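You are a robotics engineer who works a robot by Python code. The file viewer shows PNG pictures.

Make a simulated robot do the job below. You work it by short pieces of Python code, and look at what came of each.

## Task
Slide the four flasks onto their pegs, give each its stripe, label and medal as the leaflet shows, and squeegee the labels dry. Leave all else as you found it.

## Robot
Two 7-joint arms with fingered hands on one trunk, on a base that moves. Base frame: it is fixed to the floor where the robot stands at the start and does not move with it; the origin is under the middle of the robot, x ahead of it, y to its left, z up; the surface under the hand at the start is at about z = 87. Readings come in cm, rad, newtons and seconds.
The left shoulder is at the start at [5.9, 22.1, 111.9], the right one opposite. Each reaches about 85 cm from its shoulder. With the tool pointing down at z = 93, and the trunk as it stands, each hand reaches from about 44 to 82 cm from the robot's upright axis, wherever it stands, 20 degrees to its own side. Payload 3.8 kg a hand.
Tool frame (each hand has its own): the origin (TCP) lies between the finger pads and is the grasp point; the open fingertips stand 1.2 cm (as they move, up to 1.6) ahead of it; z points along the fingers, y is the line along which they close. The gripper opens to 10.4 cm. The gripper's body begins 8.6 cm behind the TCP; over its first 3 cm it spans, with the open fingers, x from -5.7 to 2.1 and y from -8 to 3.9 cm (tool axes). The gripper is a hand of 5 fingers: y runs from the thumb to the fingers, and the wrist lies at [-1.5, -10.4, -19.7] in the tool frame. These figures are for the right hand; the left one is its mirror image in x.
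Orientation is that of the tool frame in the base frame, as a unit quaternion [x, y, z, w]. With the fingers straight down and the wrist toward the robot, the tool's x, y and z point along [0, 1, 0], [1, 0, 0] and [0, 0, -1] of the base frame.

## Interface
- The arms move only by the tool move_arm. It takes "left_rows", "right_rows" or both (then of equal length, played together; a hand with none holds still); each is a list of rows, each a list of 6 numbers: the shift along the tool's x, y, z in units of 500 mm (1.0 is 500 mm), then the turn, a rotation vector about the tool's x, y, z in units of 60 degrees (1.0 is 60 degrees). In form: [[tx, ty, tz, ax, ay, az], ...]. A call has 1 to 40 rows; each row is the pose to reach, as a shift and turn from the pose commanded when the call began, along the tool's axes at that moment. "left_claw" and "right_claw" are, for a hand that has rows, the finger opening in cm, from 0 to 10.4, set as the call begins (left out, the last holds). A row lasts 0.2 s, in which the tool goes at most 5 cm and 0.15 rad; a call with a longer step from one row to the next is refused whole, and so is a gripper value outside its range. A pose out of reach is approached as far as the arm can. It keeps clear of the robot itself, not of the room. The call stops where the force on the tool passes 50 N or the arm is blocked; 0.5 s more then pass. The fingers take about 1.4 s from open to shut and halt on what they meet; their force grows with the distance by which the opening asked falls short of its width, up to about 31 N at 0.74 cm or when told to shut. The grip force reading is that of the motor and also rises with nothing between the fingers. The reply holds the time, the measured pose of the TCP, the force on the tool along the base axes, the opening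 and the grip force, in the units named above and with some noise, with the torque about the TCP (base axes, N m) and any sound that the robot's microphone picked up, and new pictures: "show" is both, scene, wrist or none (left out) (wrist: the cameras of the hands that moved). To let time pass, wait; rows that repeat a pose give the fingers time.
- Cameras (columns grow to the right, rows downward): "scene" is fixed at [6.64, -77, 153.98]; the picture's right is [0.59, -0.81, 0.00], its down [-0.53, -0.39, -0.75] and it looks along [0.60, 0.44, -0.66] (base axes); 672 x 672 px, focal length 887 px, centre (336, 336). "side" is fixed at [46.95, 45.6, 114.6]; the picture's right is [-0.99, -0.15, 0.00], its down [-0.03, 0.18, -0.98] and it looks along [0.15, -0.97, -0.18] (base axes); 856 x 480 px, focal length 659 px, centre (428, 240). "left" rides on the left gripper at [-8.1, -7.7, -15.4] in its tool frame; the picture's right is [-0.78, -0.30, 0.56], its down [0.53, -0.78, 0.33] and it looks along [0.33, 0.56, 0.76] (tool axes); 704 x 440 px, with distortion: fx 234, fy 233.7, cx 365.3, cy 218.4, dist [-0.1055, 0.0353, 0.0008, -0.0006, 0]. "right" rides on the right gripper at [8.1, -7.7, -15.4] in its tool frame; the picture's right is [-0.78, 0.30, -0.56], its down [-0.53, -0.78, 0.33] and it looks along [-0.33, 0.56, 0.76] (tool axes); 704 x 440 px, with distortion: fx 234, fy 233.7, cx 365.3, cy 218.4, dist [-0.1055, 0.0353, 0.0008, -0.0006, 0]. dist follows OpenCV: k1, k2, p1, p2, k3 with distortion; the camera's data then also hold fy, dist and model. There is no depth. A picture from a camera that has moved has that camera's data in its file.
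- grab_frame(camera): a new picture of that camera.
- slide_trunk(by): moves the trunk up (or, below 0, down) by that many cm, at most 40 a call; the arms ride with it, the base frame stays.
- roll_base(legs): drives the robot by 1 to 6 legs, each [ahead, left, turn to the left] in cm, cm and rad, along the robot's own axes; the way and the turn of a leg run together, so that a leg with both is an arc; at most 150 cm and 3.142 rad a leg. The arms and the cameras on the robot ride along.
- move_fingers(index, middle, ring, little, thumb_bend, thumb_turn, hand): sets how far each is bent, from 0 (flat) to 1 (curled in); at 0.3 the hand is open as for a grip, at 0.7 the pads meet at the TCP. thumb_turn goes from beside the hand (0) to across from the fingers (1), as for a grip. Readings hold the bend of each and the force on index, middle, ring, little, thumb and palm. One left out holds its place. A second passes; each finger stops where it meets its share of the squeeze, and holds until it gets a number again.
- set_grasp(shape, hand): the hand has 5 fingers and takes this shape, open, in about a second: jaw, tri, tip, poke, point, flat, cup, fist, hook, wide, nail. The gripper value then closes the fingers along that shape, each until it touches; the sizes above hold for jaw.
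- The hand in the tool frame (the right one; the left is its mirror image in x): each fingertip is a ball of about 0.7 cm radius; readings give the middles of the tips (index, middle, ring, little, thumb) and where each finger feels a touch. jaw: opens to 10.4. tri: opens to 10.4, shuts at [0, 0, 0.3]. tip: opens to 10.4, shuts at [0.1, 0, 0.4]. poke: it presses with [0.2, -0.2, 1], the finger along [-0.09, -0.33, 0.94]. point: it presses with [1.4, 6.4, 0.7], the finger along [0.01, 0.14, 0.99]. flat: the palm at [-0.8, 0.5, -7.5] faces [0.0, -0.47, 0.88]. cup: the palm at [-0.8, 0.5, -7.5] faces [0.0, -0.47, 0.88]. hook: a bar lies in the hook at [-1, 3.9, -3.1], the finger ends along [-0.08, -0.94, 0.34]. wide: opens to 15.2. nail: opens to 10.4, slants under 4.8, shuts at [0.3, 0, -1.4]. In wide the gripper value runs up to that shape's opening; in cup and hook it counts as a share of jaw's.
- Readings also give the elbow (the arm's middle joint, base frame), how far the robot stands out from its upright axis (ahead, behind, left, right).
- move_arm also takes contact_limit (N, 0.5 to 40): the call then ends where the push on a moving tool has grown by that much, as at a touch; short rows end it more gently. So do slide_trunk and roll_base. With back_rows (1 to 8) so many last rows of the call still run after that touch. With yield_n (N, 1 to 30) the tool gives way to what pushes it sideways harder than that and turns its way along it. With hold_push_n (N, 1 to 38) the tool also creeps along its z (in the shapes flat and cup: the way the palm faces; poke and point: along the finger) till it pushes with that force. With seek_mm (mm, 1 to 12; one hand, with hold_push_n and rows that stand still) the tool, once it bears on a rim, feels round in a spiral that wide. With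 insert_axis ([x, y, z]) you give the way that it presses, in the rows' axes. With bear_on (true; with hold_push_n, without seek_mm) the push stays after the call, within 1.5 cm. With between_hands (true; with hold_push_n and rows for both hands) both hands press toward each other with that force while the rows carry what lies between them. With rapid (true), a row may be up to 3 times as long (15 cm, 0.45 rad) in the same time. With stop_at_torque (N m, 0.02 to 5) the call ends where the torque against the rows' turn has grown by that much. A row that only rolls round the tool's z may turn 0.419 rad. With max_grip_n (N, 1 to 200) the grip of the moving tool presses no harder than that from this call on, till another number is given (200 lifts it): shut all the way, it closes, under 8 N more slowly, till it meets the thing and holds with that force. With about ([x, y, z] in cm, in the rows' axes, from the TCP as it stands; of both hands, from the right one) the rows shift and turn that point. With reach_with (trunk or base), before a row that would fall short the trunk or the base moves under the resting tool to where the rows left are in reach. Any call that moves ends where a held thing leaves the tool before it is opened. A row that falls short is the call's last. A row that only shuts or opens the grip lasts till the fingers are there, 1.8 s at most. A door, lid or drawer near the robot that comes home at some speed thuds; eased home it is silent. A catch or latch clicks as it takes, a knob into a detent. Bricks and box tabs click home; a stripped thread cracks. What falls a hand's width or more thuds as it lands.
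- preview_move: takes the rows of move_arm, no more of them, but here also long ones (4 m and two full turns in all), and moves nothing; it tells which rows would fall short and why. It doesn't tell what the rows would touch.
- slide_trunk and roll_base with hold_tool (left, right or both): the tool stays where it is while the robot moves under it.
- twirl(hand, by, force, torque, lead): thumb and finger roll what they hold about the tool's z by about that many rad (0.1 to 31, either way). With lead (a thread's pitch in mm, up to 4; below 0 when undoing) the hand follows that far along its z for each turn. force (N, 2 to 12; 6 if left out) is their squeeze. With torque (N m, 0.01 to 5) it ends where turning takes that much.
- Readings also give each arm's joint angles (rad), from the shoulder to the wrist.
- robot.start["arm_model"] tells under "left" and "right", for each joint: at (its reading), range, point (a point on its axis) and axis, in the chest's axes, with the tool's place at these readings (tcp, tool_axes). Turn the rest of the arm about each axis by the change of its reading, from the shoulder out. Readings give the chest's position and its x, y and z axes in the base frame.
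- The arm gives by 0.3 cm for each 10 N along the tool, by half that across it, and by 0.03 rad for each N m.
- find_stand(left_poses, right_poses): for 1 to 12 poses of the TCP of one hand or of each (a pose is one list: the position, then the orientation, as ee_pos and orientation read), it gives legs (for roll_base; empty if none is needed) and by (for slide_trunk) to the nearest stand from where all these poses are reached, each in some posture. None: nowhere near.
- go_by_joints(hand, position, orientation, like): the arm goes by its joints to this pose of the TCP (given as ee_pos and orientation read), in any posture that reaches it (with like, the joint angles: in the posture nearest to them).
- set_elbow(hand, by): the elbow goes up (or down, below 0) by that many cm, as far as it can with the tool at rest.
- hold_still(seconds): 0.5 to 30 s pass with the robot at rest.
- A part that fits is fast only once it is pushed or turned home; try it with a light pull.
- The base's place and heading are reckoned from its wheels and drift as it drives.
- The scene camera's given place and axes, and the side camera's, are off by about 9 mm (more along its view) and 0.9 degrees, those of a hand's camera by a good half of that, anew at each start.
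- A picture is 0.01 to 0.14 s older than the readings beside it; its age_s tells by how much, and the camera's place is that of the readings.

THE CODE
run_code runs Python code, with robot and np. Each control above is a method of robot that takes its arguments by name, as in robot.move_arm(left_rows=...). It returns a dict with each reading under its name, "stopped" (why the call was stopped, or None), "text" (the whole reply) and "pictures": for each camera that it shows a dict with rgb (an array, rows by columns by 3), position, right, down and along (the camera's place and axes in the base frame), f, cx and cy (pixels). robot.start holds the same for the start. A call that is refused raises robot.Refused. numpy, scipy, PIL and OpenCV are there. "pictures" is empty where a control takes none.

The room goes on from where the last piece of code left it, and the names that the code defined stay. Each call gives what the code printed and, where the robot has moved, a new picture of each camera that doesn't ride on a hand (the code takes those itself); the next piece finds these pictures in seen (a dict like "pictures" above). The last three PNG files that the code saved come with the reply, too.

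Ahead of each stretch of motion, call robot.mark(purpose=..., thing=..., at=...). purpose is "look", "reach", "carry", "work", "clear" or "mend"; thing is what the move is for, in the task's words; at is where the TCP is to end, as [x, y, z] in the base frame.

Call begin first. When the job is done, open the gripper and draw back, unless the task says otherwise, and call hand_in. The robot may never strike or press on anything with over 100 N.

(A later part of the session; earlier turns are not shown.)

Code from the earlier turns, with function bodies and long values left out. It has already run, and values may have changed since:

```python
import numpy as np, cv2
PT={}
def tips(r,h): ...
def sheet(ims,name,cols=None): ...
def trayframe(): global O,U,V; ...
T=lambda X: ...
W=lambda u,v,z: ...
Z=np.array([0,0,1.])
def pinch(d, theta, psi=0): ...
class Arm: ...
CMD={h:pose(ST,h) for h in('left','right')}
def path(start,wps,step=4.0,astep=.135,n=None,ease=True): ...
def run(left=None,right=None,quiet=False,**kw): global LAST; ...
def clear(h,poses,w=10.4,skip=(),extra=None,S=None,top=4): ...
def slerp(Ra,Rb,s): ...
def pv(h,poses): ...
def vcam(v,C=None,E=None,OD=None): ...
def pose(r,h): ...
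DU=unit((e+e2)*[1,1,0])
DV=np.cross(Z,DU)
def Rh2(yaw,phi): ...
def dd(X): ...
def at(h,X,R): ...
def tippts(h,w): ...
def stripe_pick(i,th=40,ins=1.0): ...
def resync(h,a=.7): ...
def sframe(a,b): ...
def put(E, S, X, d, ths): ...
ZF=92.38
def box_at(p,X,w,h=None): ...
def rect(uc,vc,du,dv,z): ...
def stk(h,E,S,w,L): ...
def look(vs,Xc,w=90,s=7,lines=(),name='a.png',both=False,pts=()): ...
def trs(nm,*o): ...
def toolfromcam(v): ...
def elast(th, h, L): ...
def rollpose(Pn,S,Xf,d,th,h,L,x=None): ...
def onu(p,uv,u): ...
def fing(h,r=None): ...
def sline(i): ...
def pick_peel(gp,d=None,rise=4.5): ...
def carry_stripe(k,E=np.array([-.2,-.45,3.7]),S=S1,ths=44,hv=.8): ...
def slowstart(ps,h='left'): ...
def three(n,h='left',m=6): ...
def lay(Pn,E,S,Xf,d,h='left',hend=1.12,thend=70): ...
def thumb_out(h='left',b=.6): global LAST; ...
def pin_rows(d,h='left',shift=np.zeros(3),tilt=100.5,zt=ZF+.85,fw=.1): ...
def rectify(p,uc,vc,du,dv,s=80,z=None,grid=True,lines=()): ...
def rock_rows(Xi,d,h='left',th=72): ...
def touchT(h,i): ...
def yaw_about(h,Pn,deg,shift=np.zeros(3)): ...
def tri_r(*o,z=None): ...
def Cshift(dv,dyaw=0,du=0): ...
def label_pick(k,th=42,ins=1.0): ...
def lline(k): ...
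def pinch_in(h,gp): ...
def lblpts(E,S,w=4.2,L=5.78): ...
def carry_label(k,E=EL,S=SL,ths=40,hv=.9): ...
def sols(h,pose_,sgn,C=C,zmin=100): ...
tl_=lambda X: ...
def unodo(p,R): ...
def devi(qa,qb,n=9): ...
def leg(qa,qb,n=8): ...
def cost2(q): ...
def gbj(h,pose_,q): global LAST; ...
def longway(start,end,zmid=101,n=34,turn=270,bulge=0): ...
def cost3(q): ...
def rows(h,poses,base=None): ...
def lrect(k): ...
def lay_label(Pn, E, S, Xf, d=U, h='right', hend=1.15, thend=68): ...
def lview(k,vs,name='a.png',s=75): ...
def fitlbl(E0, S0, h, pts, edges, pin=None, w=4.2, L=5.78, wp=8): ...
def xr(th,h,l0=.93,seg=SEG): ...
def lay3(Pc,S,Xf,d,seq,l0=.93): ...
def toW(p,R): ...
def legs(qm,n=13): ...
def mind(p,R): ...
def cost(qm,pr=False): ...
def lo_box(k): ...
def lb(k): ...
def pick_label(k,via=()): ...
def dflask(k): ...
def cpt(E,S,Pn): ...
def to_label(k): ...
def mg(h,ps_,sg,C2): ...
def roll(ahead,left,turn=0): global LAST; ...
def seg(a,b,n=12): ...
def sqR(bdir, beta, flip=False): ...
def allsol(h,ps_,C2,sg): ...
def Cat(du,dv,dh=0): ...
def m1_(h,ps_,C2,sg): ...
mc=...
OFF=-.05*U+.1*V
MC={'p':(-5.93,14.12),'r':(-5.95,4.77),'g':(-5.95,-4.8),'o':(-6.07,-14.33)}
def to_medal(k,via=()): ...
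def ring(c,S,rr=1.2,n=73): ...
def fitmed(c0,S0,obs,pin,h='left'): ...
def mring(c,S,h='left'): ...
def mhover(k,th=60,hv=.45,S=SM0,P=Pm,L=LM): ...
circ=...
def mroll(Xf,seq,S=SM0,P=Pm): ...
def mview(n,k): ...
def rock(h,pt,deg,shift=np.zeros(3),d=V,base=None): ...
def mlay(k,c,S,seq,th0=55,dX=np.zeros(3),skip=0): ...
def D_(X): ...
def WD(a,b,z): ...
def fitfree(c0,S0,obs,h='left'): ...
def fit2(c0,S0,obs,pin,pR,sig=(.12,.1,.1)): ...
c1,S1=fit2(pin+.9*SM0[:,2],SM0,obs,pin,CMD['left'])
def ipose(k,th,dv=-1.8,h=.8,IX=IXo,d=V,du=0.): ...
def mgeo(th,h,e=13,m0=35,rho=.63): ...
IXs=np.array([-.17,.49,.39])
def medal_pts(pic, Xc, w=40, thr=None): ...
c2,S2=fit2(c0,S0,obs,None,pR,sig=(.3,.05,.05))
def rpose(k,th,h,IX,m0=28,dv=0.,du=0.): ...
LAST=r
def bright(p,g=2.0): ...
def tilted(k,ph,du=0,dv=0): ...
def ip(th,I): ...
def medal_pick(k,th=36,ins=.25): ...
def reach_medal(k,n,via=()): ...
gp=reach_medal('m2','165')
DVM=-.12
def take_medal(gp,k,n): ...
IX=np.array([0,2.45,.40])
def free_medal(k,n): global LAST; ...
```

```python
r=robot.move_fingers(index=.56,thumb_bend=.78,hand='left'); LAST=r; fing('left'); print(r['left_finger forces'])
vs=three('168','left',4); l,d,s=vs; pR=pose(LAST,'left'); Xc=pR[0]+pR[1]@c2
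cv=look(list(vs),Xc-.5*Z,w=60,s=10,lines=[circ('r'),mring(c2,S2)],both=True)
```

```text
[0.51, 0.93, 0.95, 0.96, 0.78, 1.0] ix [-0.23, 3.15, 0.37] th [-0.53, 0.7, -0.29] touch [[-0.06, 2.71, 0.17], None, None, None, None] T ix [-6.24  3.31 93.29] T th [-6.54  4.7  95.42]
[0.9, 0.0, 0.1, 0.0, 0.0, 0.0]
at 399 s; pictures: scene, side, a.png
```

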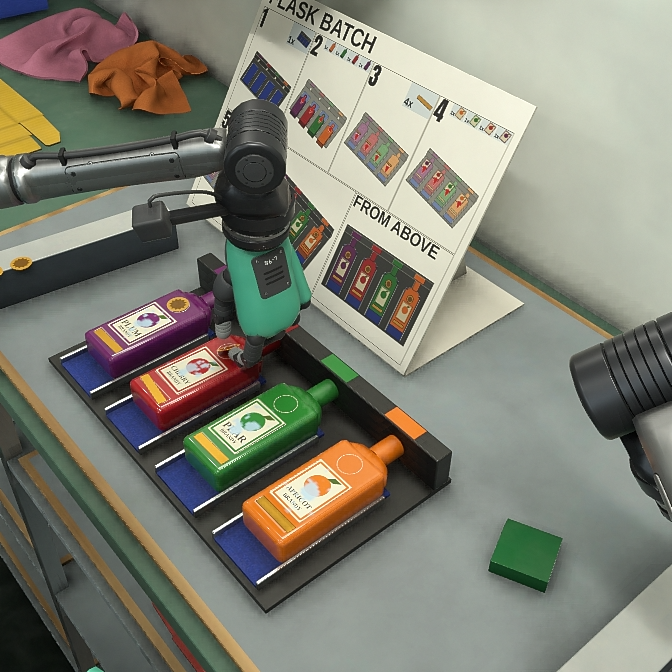

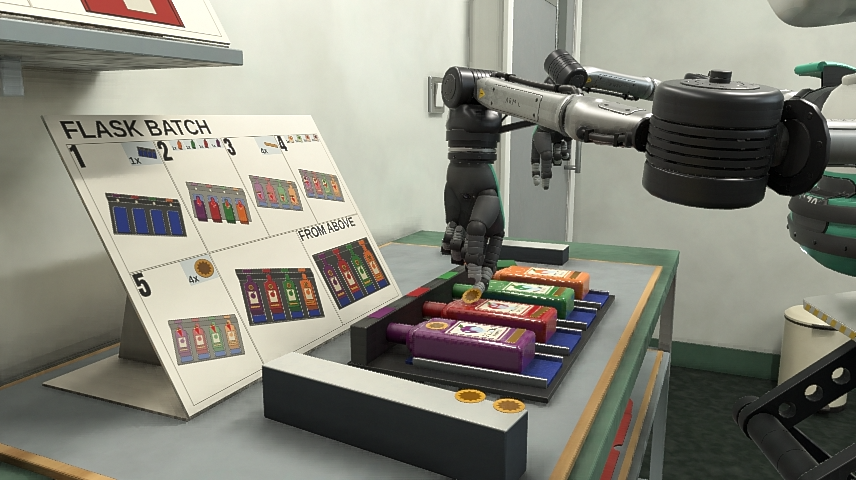

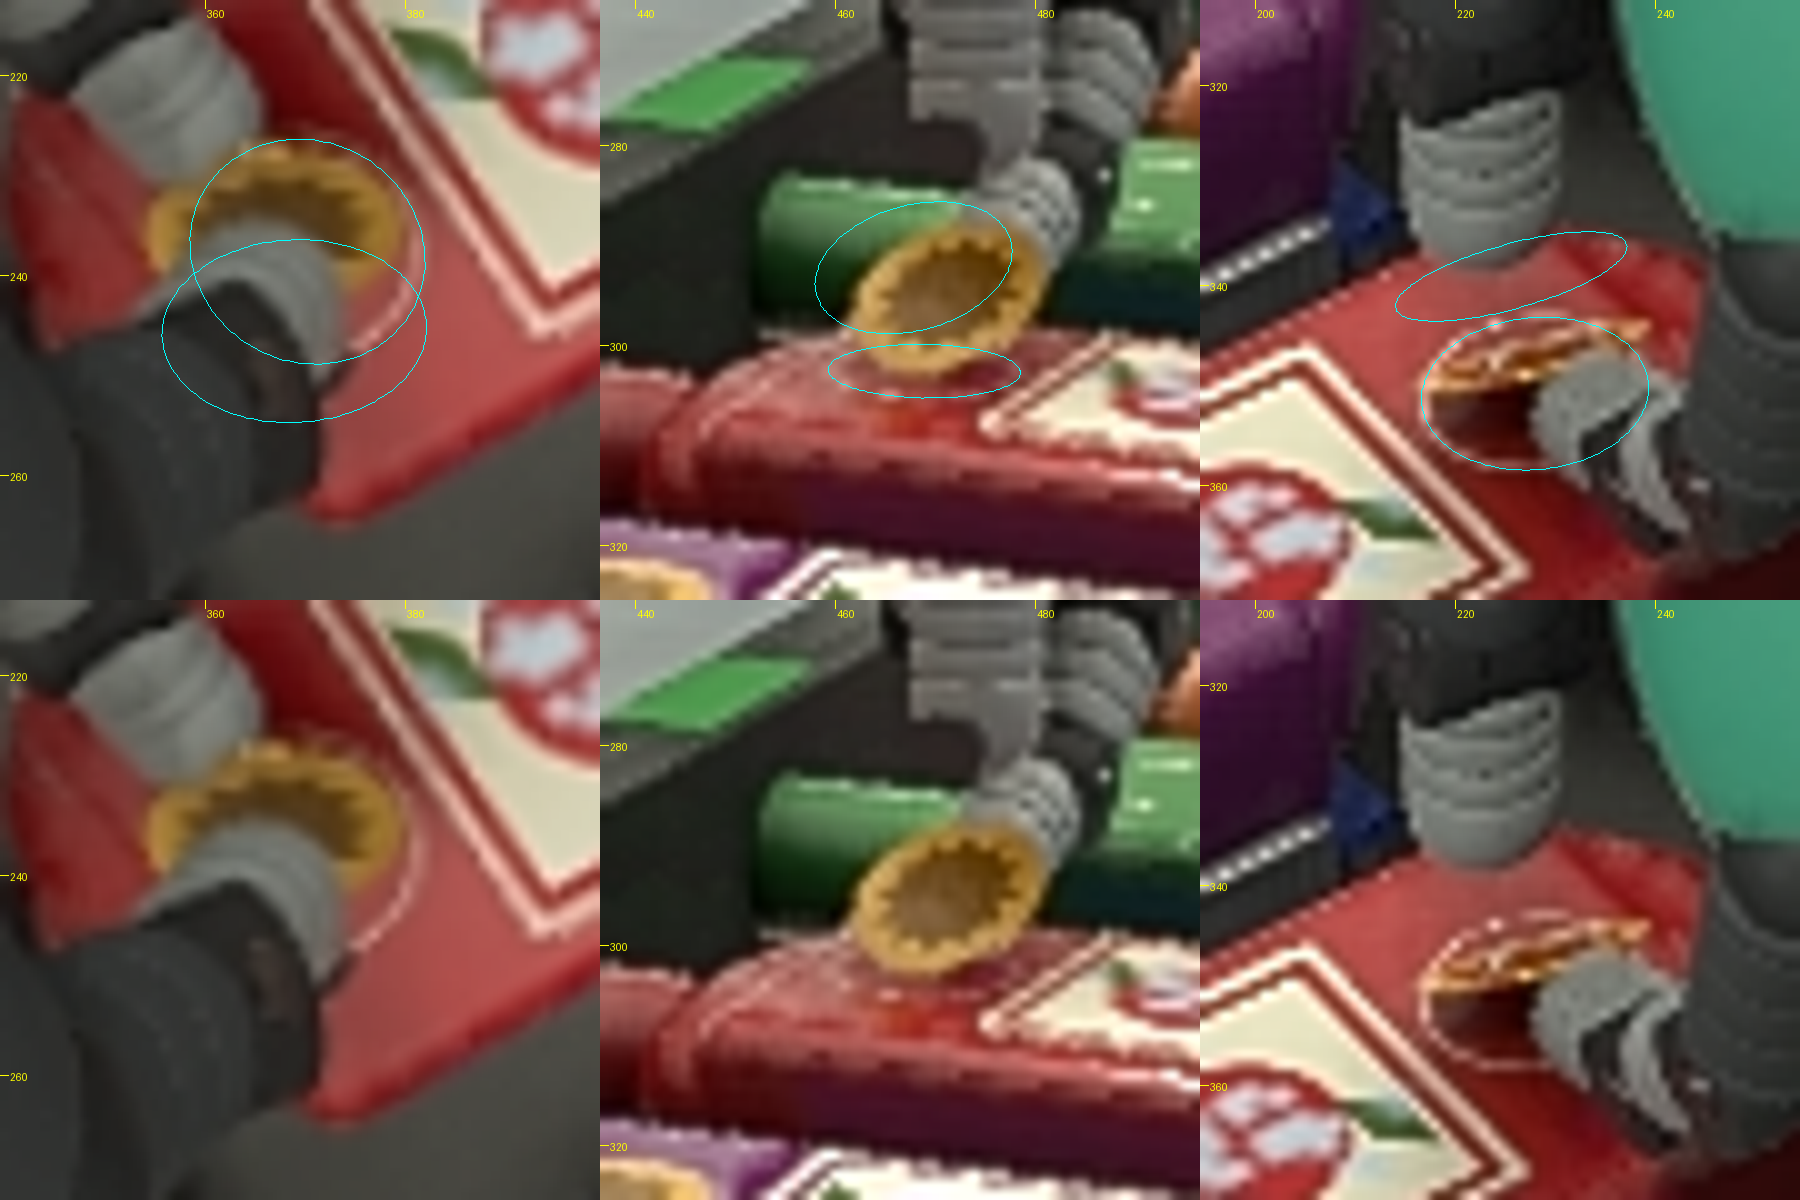

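```python
resync('left',.6); IX=np.array([-.2,3.05,.37])
ps=[rpose('r',th,h,IX,m0=25,dv=DVM-.05+e) for th,h,e in ((54,1.1,-.25),(61,1.08,-.1),(68,1.0,0),(75,.97,0),(82,.95,0),(89,.95,0),(95,.95,0))]
print([T(p+R@IX).round(2) for p,R in ps])
robot.mark(purpose='carry',thing='medal',at=list(np.round(ps[-1][0],1)))
r=run(left=ps); fing('left')
vs=three('169','left',m=4)
cv=look([bright(x,1.7) for x in vs],W(MC['r'][0],MC['r'][1],93.0),w=40,s=15,lines=[tilted('r',30),circ('r')],both=True)
```

```text
[array([-6.  ,  3.59, 93.48]), array([-6.  ,  3.63, 93.46]), array([-6.  ,  3.57, 93.38]), array([-6.  ,  3.46, 93.35]), array([-6.  ,  3.36, 93.33]), array([-6.  ,  3.29, 93.33]), array([-6.  ,  3.23, 93.33])]
left T [-5.82  6.12 93.49] dcmd [-0.07 -0.17  0.06] ang 0.25 F [0.5, -0.2, -0.4] Tq [0.0, -0.02, -0.01] w 1.1 g 0.4 ff [0.8, 0.0, 0.1, 0.1, 0.0, 0.0] q [ 1.45  0.52 -1.05  1.2   1.89 -1.58 -1.24]
clock 400.7 stopped None []
[0.51, 0.93, 0.95, 0.96, 0.78, 1.0] ix [-0.23, 3.15, 0.37] th [-0.53, 0.7, -0.29] touch [[-0.09, 2.76, 0.17], None, None, None, None] T ix [-6.05  2.95 93.39] T th [-6.36  5.44 93.84]
at 401 s; pictures: scene, side, a.png
```

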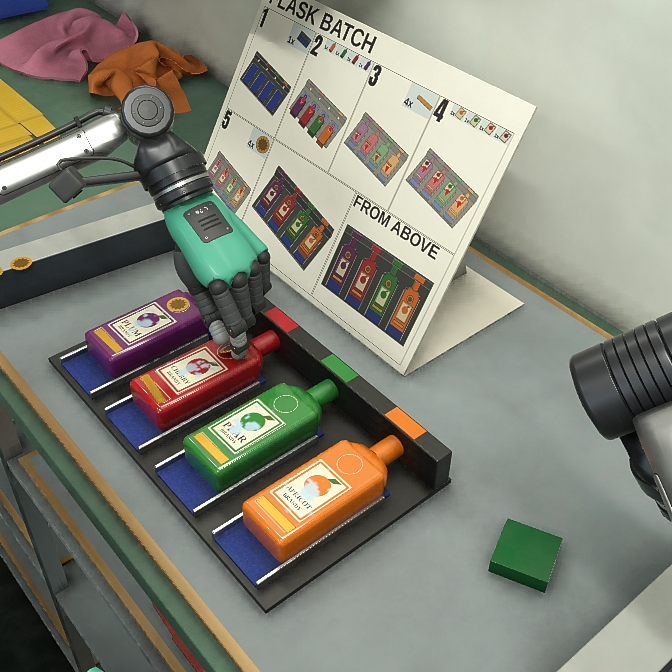

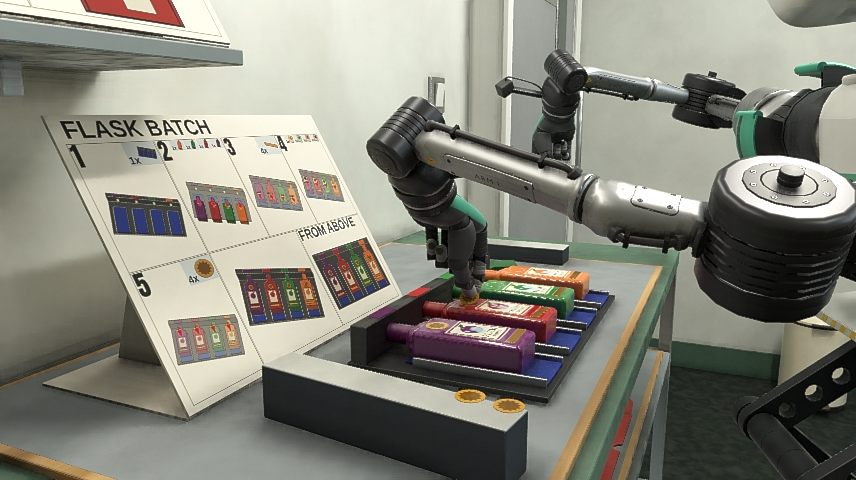

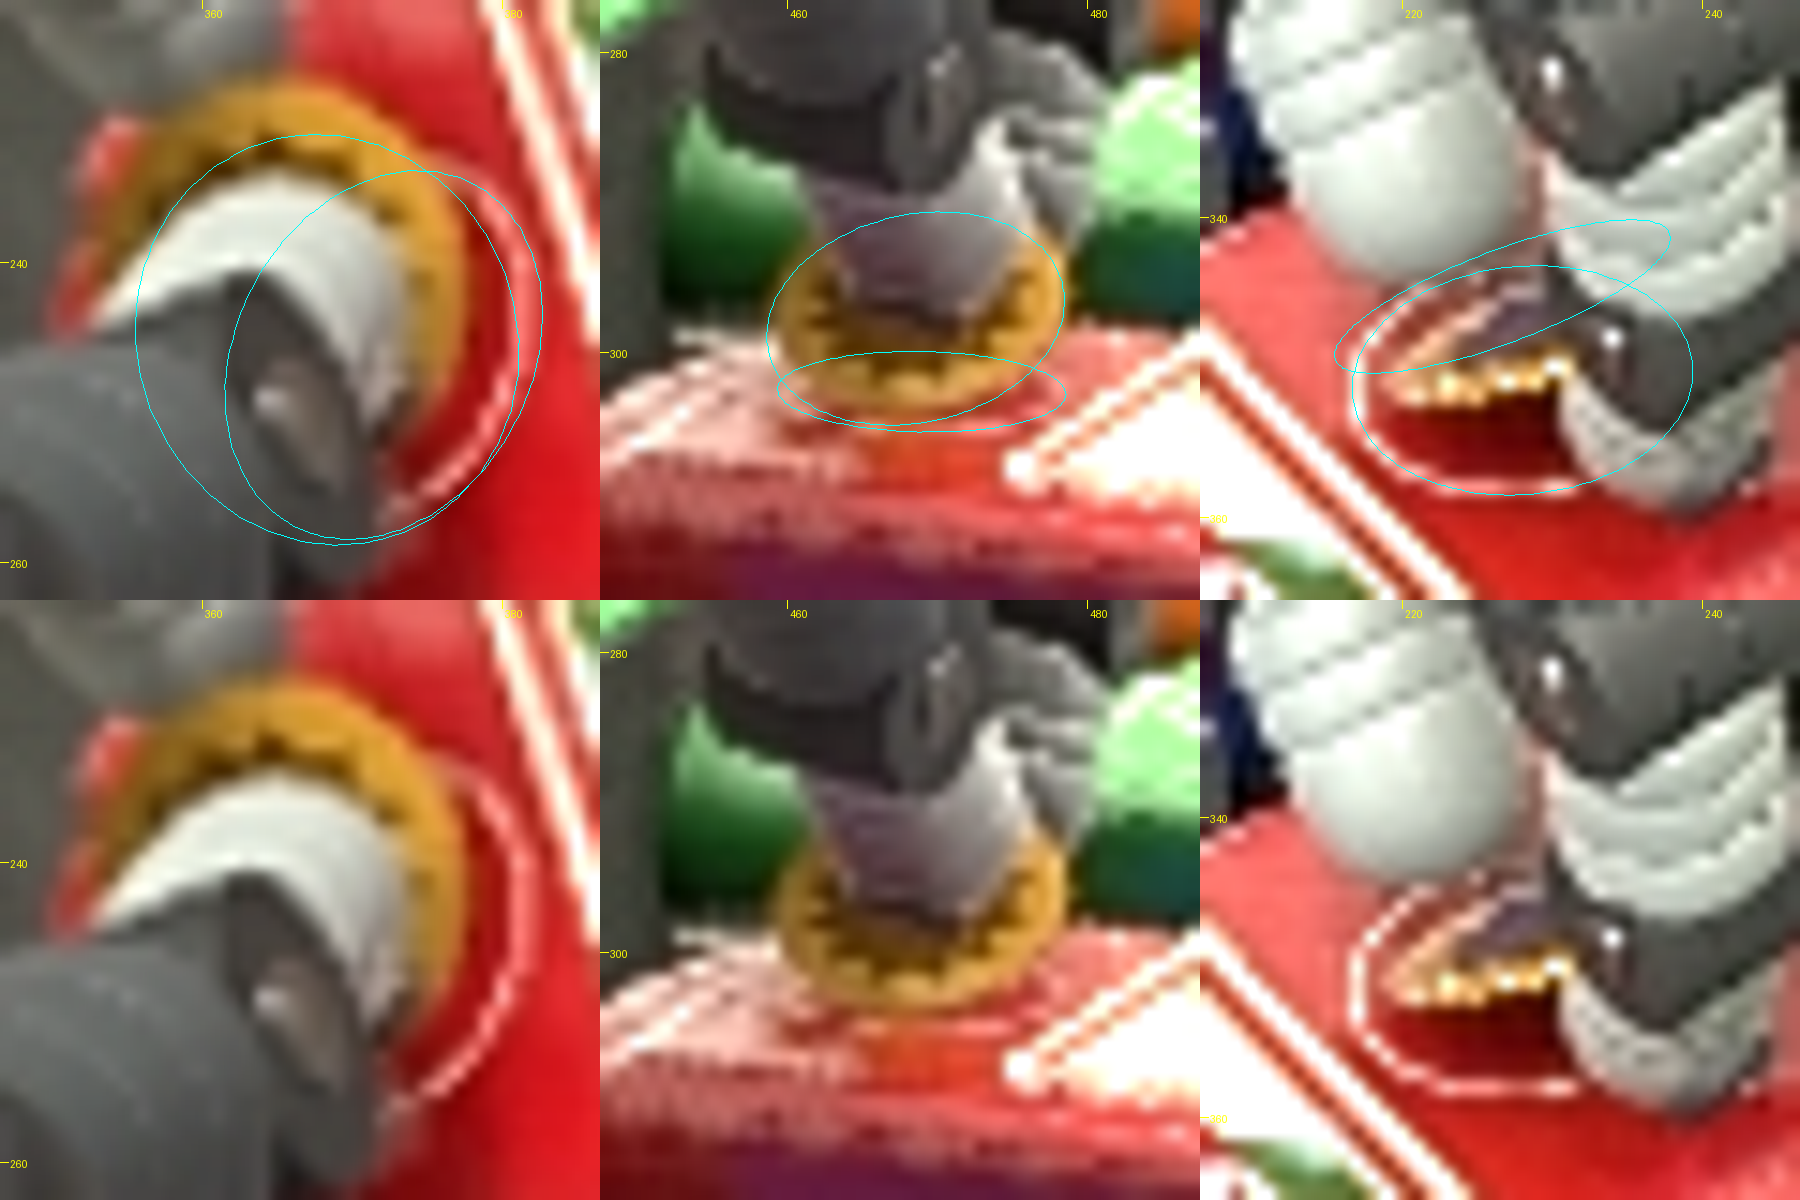

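```python
robot.mark(purpose='work',thing='medal',at=list(np.round(CMD['left'][0],1)))
r=robot.move_fingers(thumb_bend=.815,hand='left'); LAST=r; fing('left'); print(r['left_finger forces'])
vs=three('170','left',m=4)
cv=look([bright(x,1.7) for x in vs],W(MC['r'][0],MC['r'][1],93.0),w=40,s=15,lines=[tilted('r',30,dv=-.45),circ('r')],both=True)
```

```text
[0.51, 0.93, 0.95, 0.96, 0.81, 1.0] ix [-0.23, 3.15, 0.37] th [-0.63, 1.2, -0.61] touch [[-0.15, 2.67, 0.2], None, None, None, None] T ix [-6.06  2.97 93.39] T th [-6.46  4.99 94.2 ]
[0.7, 0.0, 0.0, 0.0, 0.1, 0.1]
at 402 s; pictures: scene, side, a.png
```

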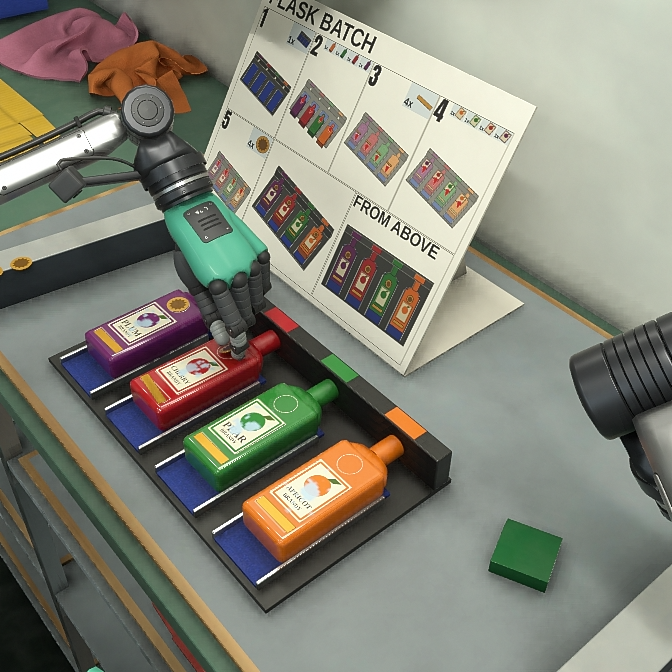

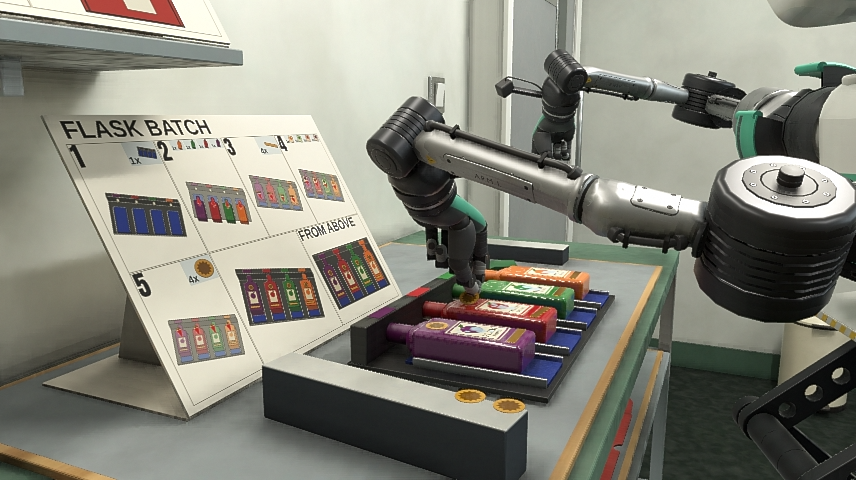

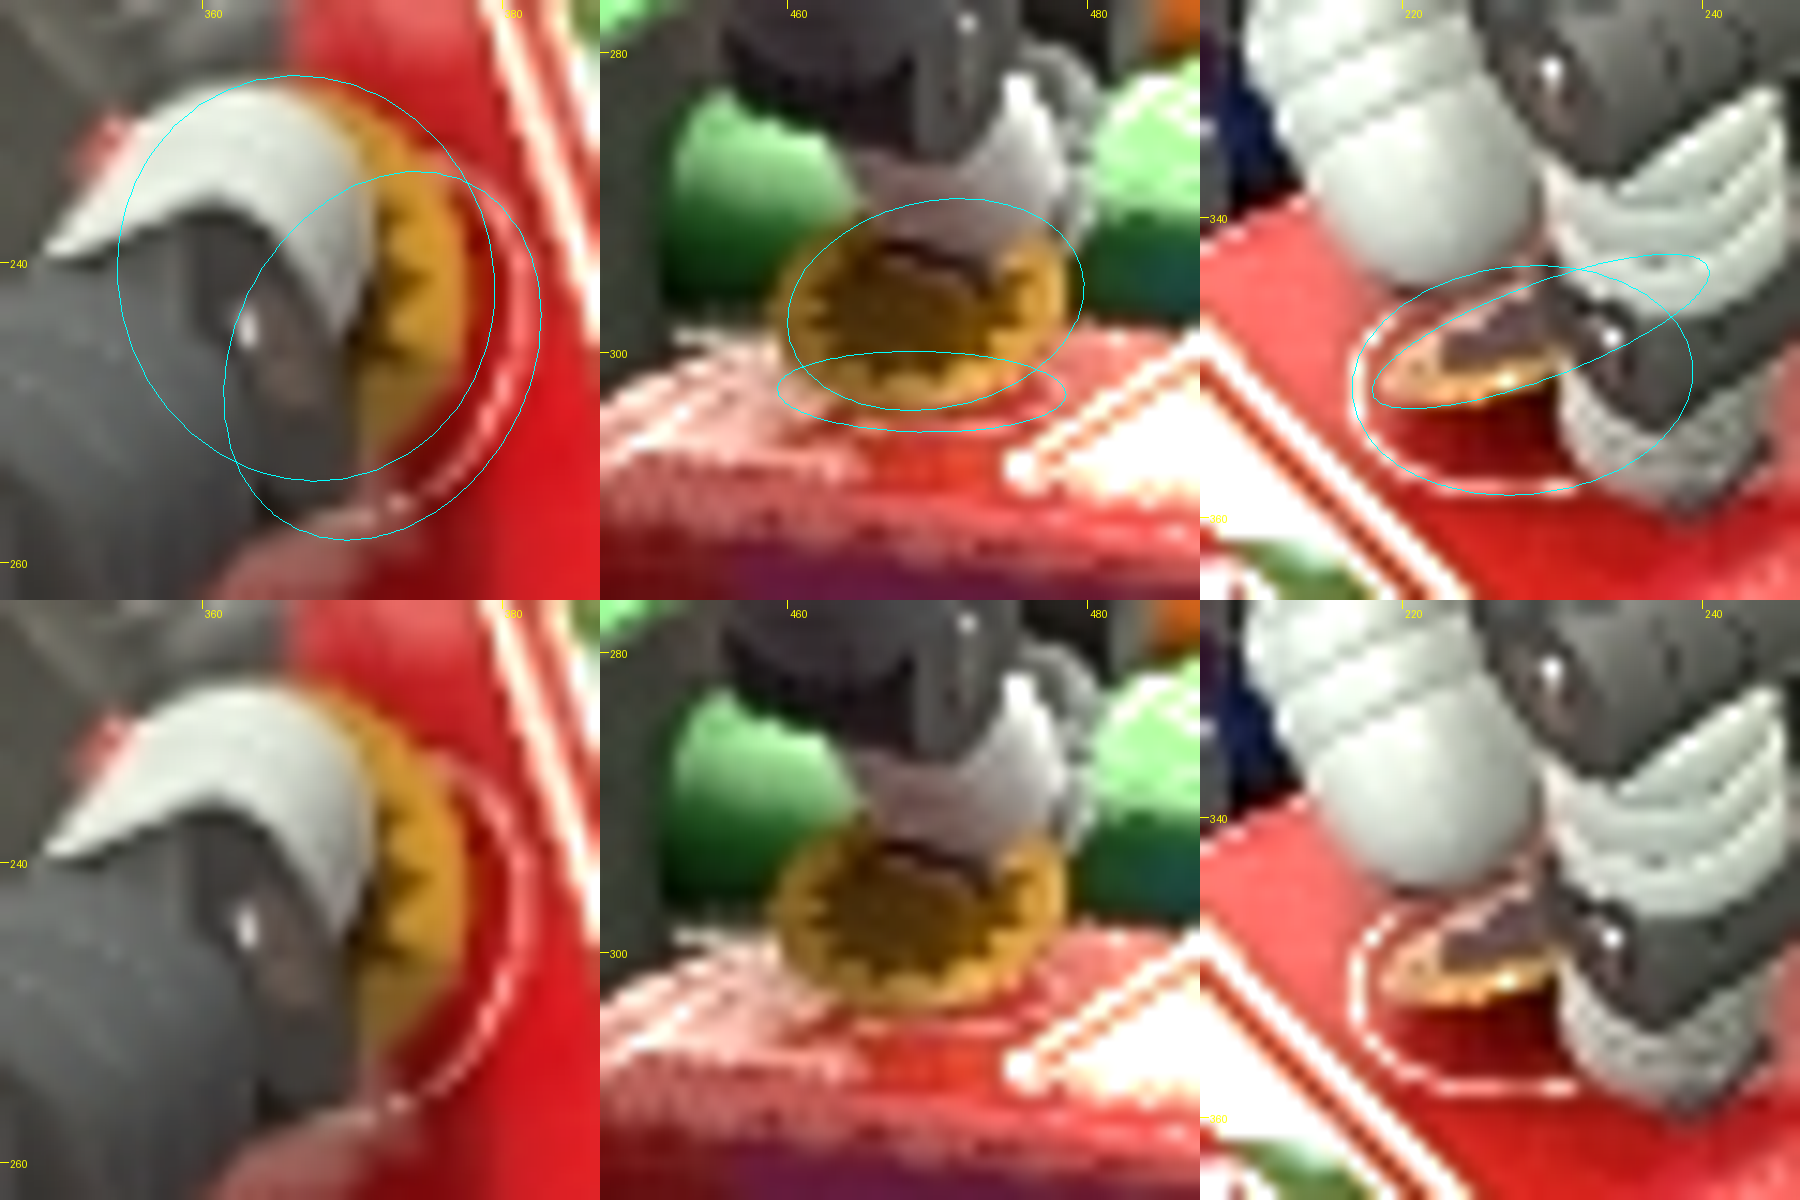

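```python
resync('left',.8); IX=np.array(LAST['left_fingertips'][0]); p0,R0=CMD['left']; I0=p0+R0@IX; print(T(I0))
u0=T(I0)[0]-.06
ps=[ip(th,W(u0,v,ZF+h)) for th,v,h in ((101,3.02,.94),(107,3.0,.9),(112,2.98,.88),(116,2.96,.87),(118.5,2.95,.87))]
robot.mark(purpose='work',thing='medal',at=list(np.round(ps[-1][0],1)))
r=run(left=ps,contact_limit=8); fing('left'); print(touchT('left',4))
vs=three('171','left',m=4); l,d,s=vs
cv=look([bright(x,1.5) for x in vs],W(MC['r'][0],MC['r'][1],92.8),w=50,s=12,lines=[circ('r')],both=True)
```

```text
[-6.05  3.   93.38]
left T [-5.89  5.95 92.11] dcmd [0.   0.06 0.04] ang 0.37 F [0.2, 1.2, -0.2] Tq [-0.01, 0.01, -0.02] w 0.78 g 0.1 ff [0.0, 0.0, 0.0, 0.0, 0.1, 0.0] q [ 1.28  0.49 -0.89  1.01  2.13 -1.62 -1.44]
clock 403.2 stopped None []
[0.5, 0.93, 0.95, 0.96, 0.81, 1.0] ix [-0.2, 3.39, 0.46] th [-0.54, 1.14, -0.57] touch None T ix [-6.09  2.76 93.34] T th [-6.43  5.23 93.16]
None
at 403 s; pictures: scene, side, a.png
```

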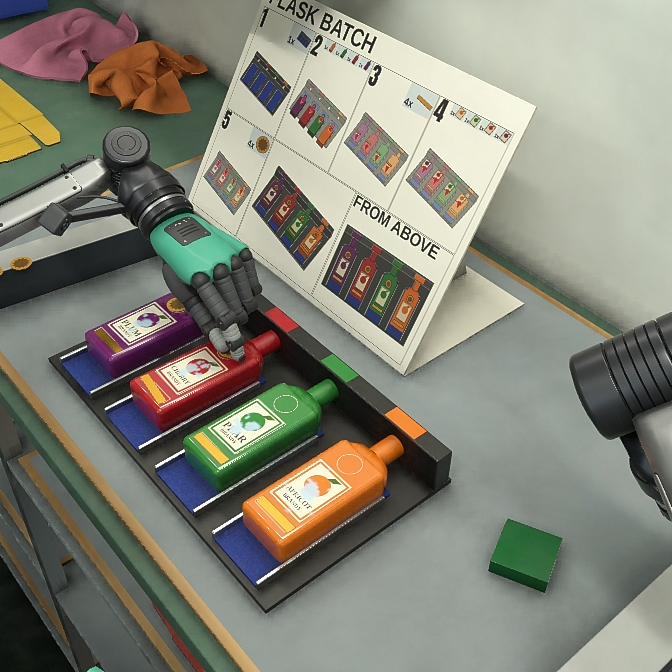

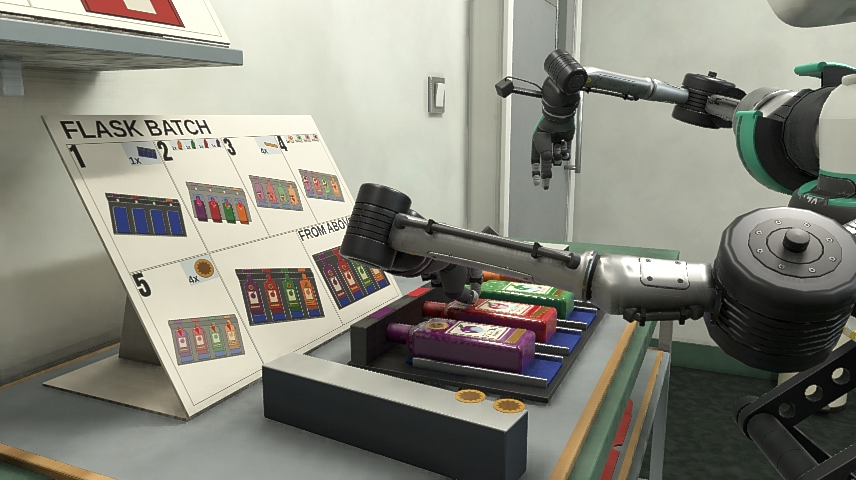

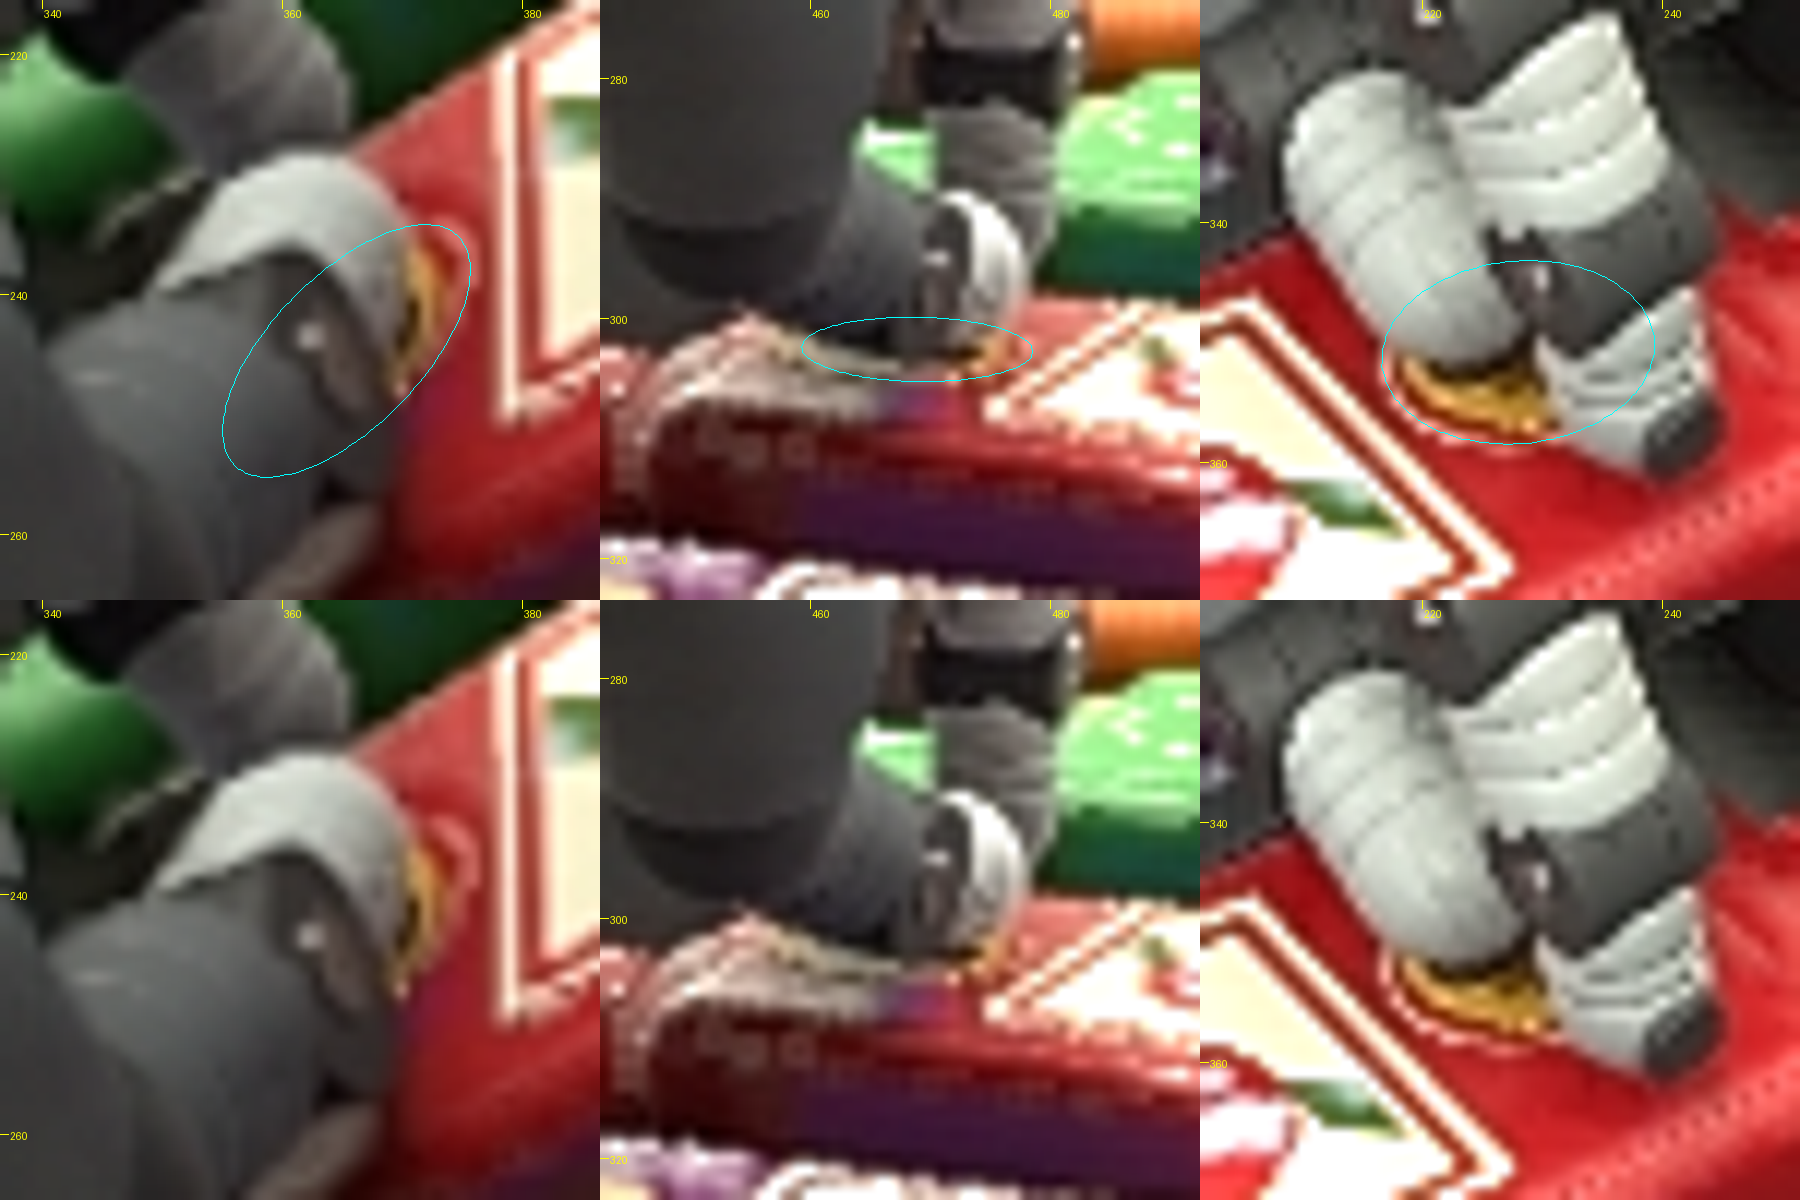

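```python
vs=three('172','left',m=8)
sheet([rectify(bright(p,1.4),-6.3,4.8,6,6,100,z=ZF+.05,lines=[circ('r')]) for p in vs]+[rectify(bright(p,1.4),-6.3,4.8,6,6,100,z=ZF+.05) for p in vs],'b.png',3)
print(LAST['left_elbow'],T(np.array(LAST['left_elbow'])))
```

```text
[29.33, -5.39, 101.85] [-37.14  22.8  101.85]
at 403 s; pictures: b.png
```

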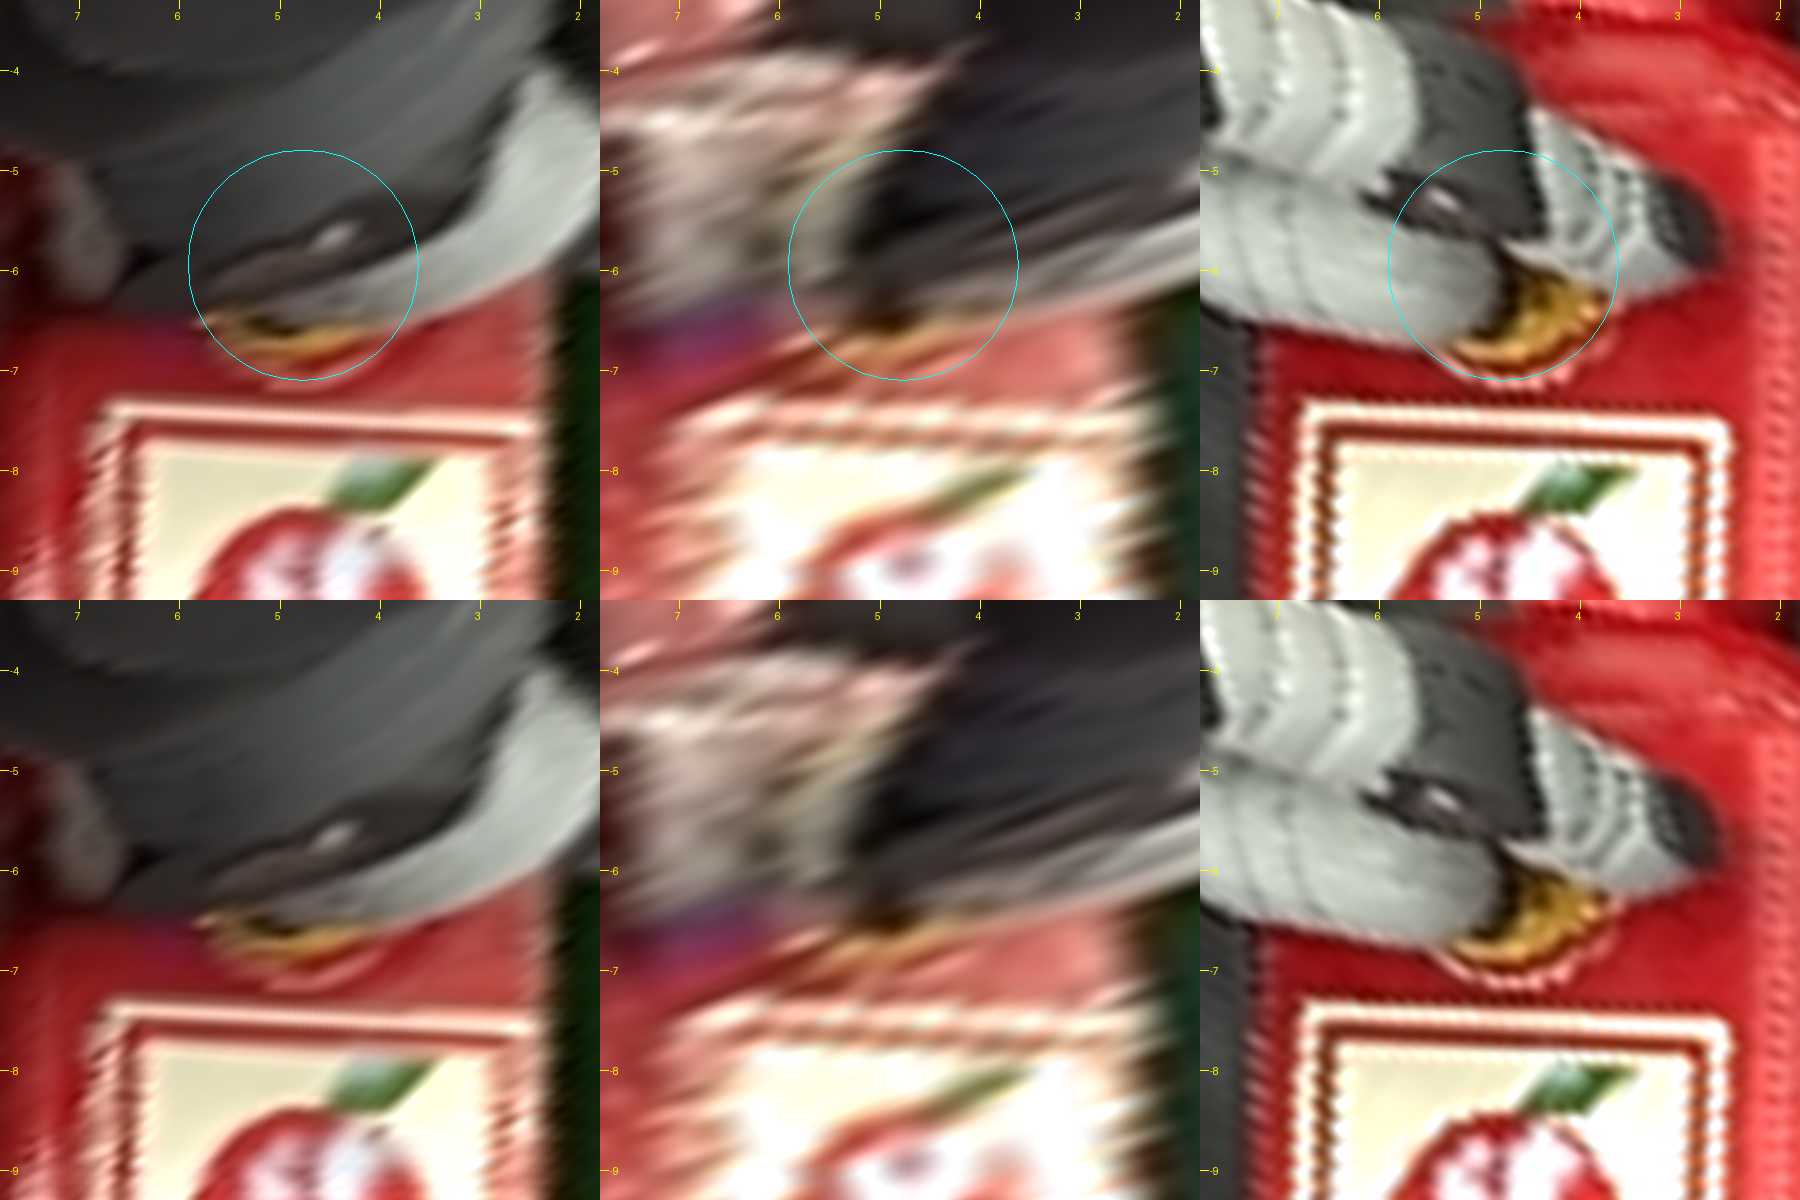

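```python
def press_off(k,n,th0,dz,dth=3.5):
    p0,R0=CMD['left']; IX_=np.array(LAST['left_fingertips'][0]); I0=p0+R0@IX_
    def ip_(th,I): R=pinch(V,th); return (I-R@IX_,R)
    ps=[ip_(th0+dth*.7,I0+dz*Z),ip_(th0+dth,I0+.35*U+dz*Z),ip_(th0+dth,I0+.7*U+dz*Z)]
    robot.mark(purpose='work',thing='medal',at=list(np.round(ps[-1][0],1)))
    r=run(left=ps); fing('left'); print(touchT('left',4))
    ps=[ip_(th0+1,I0+.7*U+.8*Z),ip_(th0-6,I0+.5*U+2.2*Z+.8*V),ip_(th0-14,I0+3.6*Z+2.6*V)]
    robot.mark(purpose='clear',thing='medal',at=list(np.round(ps[-1][0],1)))
    r=run(left=ps)
    vs=three(n,'left',m=4)
    sheet([rectify(p,-7,MC[k][1],8,6,100,z=ZF+.05,lines=[circ(k),lo_box(k)]) for p in vs],'b.png')
press_off('r','173',118.5,-.16)
```

```text
left T [-5.29  5.76 91.89] dcmd [-0.12 -0.02  0.17] ang 0.16 F [-1.4, 0.8, 4.3] Tq [0.0, 0.03, -0.02] w 0.72 g 1.8 ff [0.0, 0.0, 0.1, 0.0, 3.1, 0.0] q [ 1.27  0.45 -0.87  0.93  2.16 -1.64 -1.49]
clock 404.3 stopped None []
[0.5, 0.93, 0.95, 0.96, 0.81, 1.0] ix [-0.2, 3.39, 0.46] th [-0.5, 1.29, -0.68] touch [None, None, None, None, [-0.79, 0.84, -0.07]] T ix [-5.5   2.65 93.3 ] T th [-5.79  5.03 93.15]
[-6.08  5.09 92.4 ]
left T [-5.95  8.8  96.49] dcmd [-0.04  0.12  0.01] ang 0.15 F [0.2, -0.4, 0.0] Tq [0.0, -0.04, 0.0] w 0.77 g 0.0 ff [0.0, 0.0, 0.0, 0.0, 0.0, 0.0] q [ 1.44  0.53 -0.97  1.08  2.02 -1.66 -1.32]
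clock 405.6 stopped None []
at 406 s; pictures: scene, side, b.png
```

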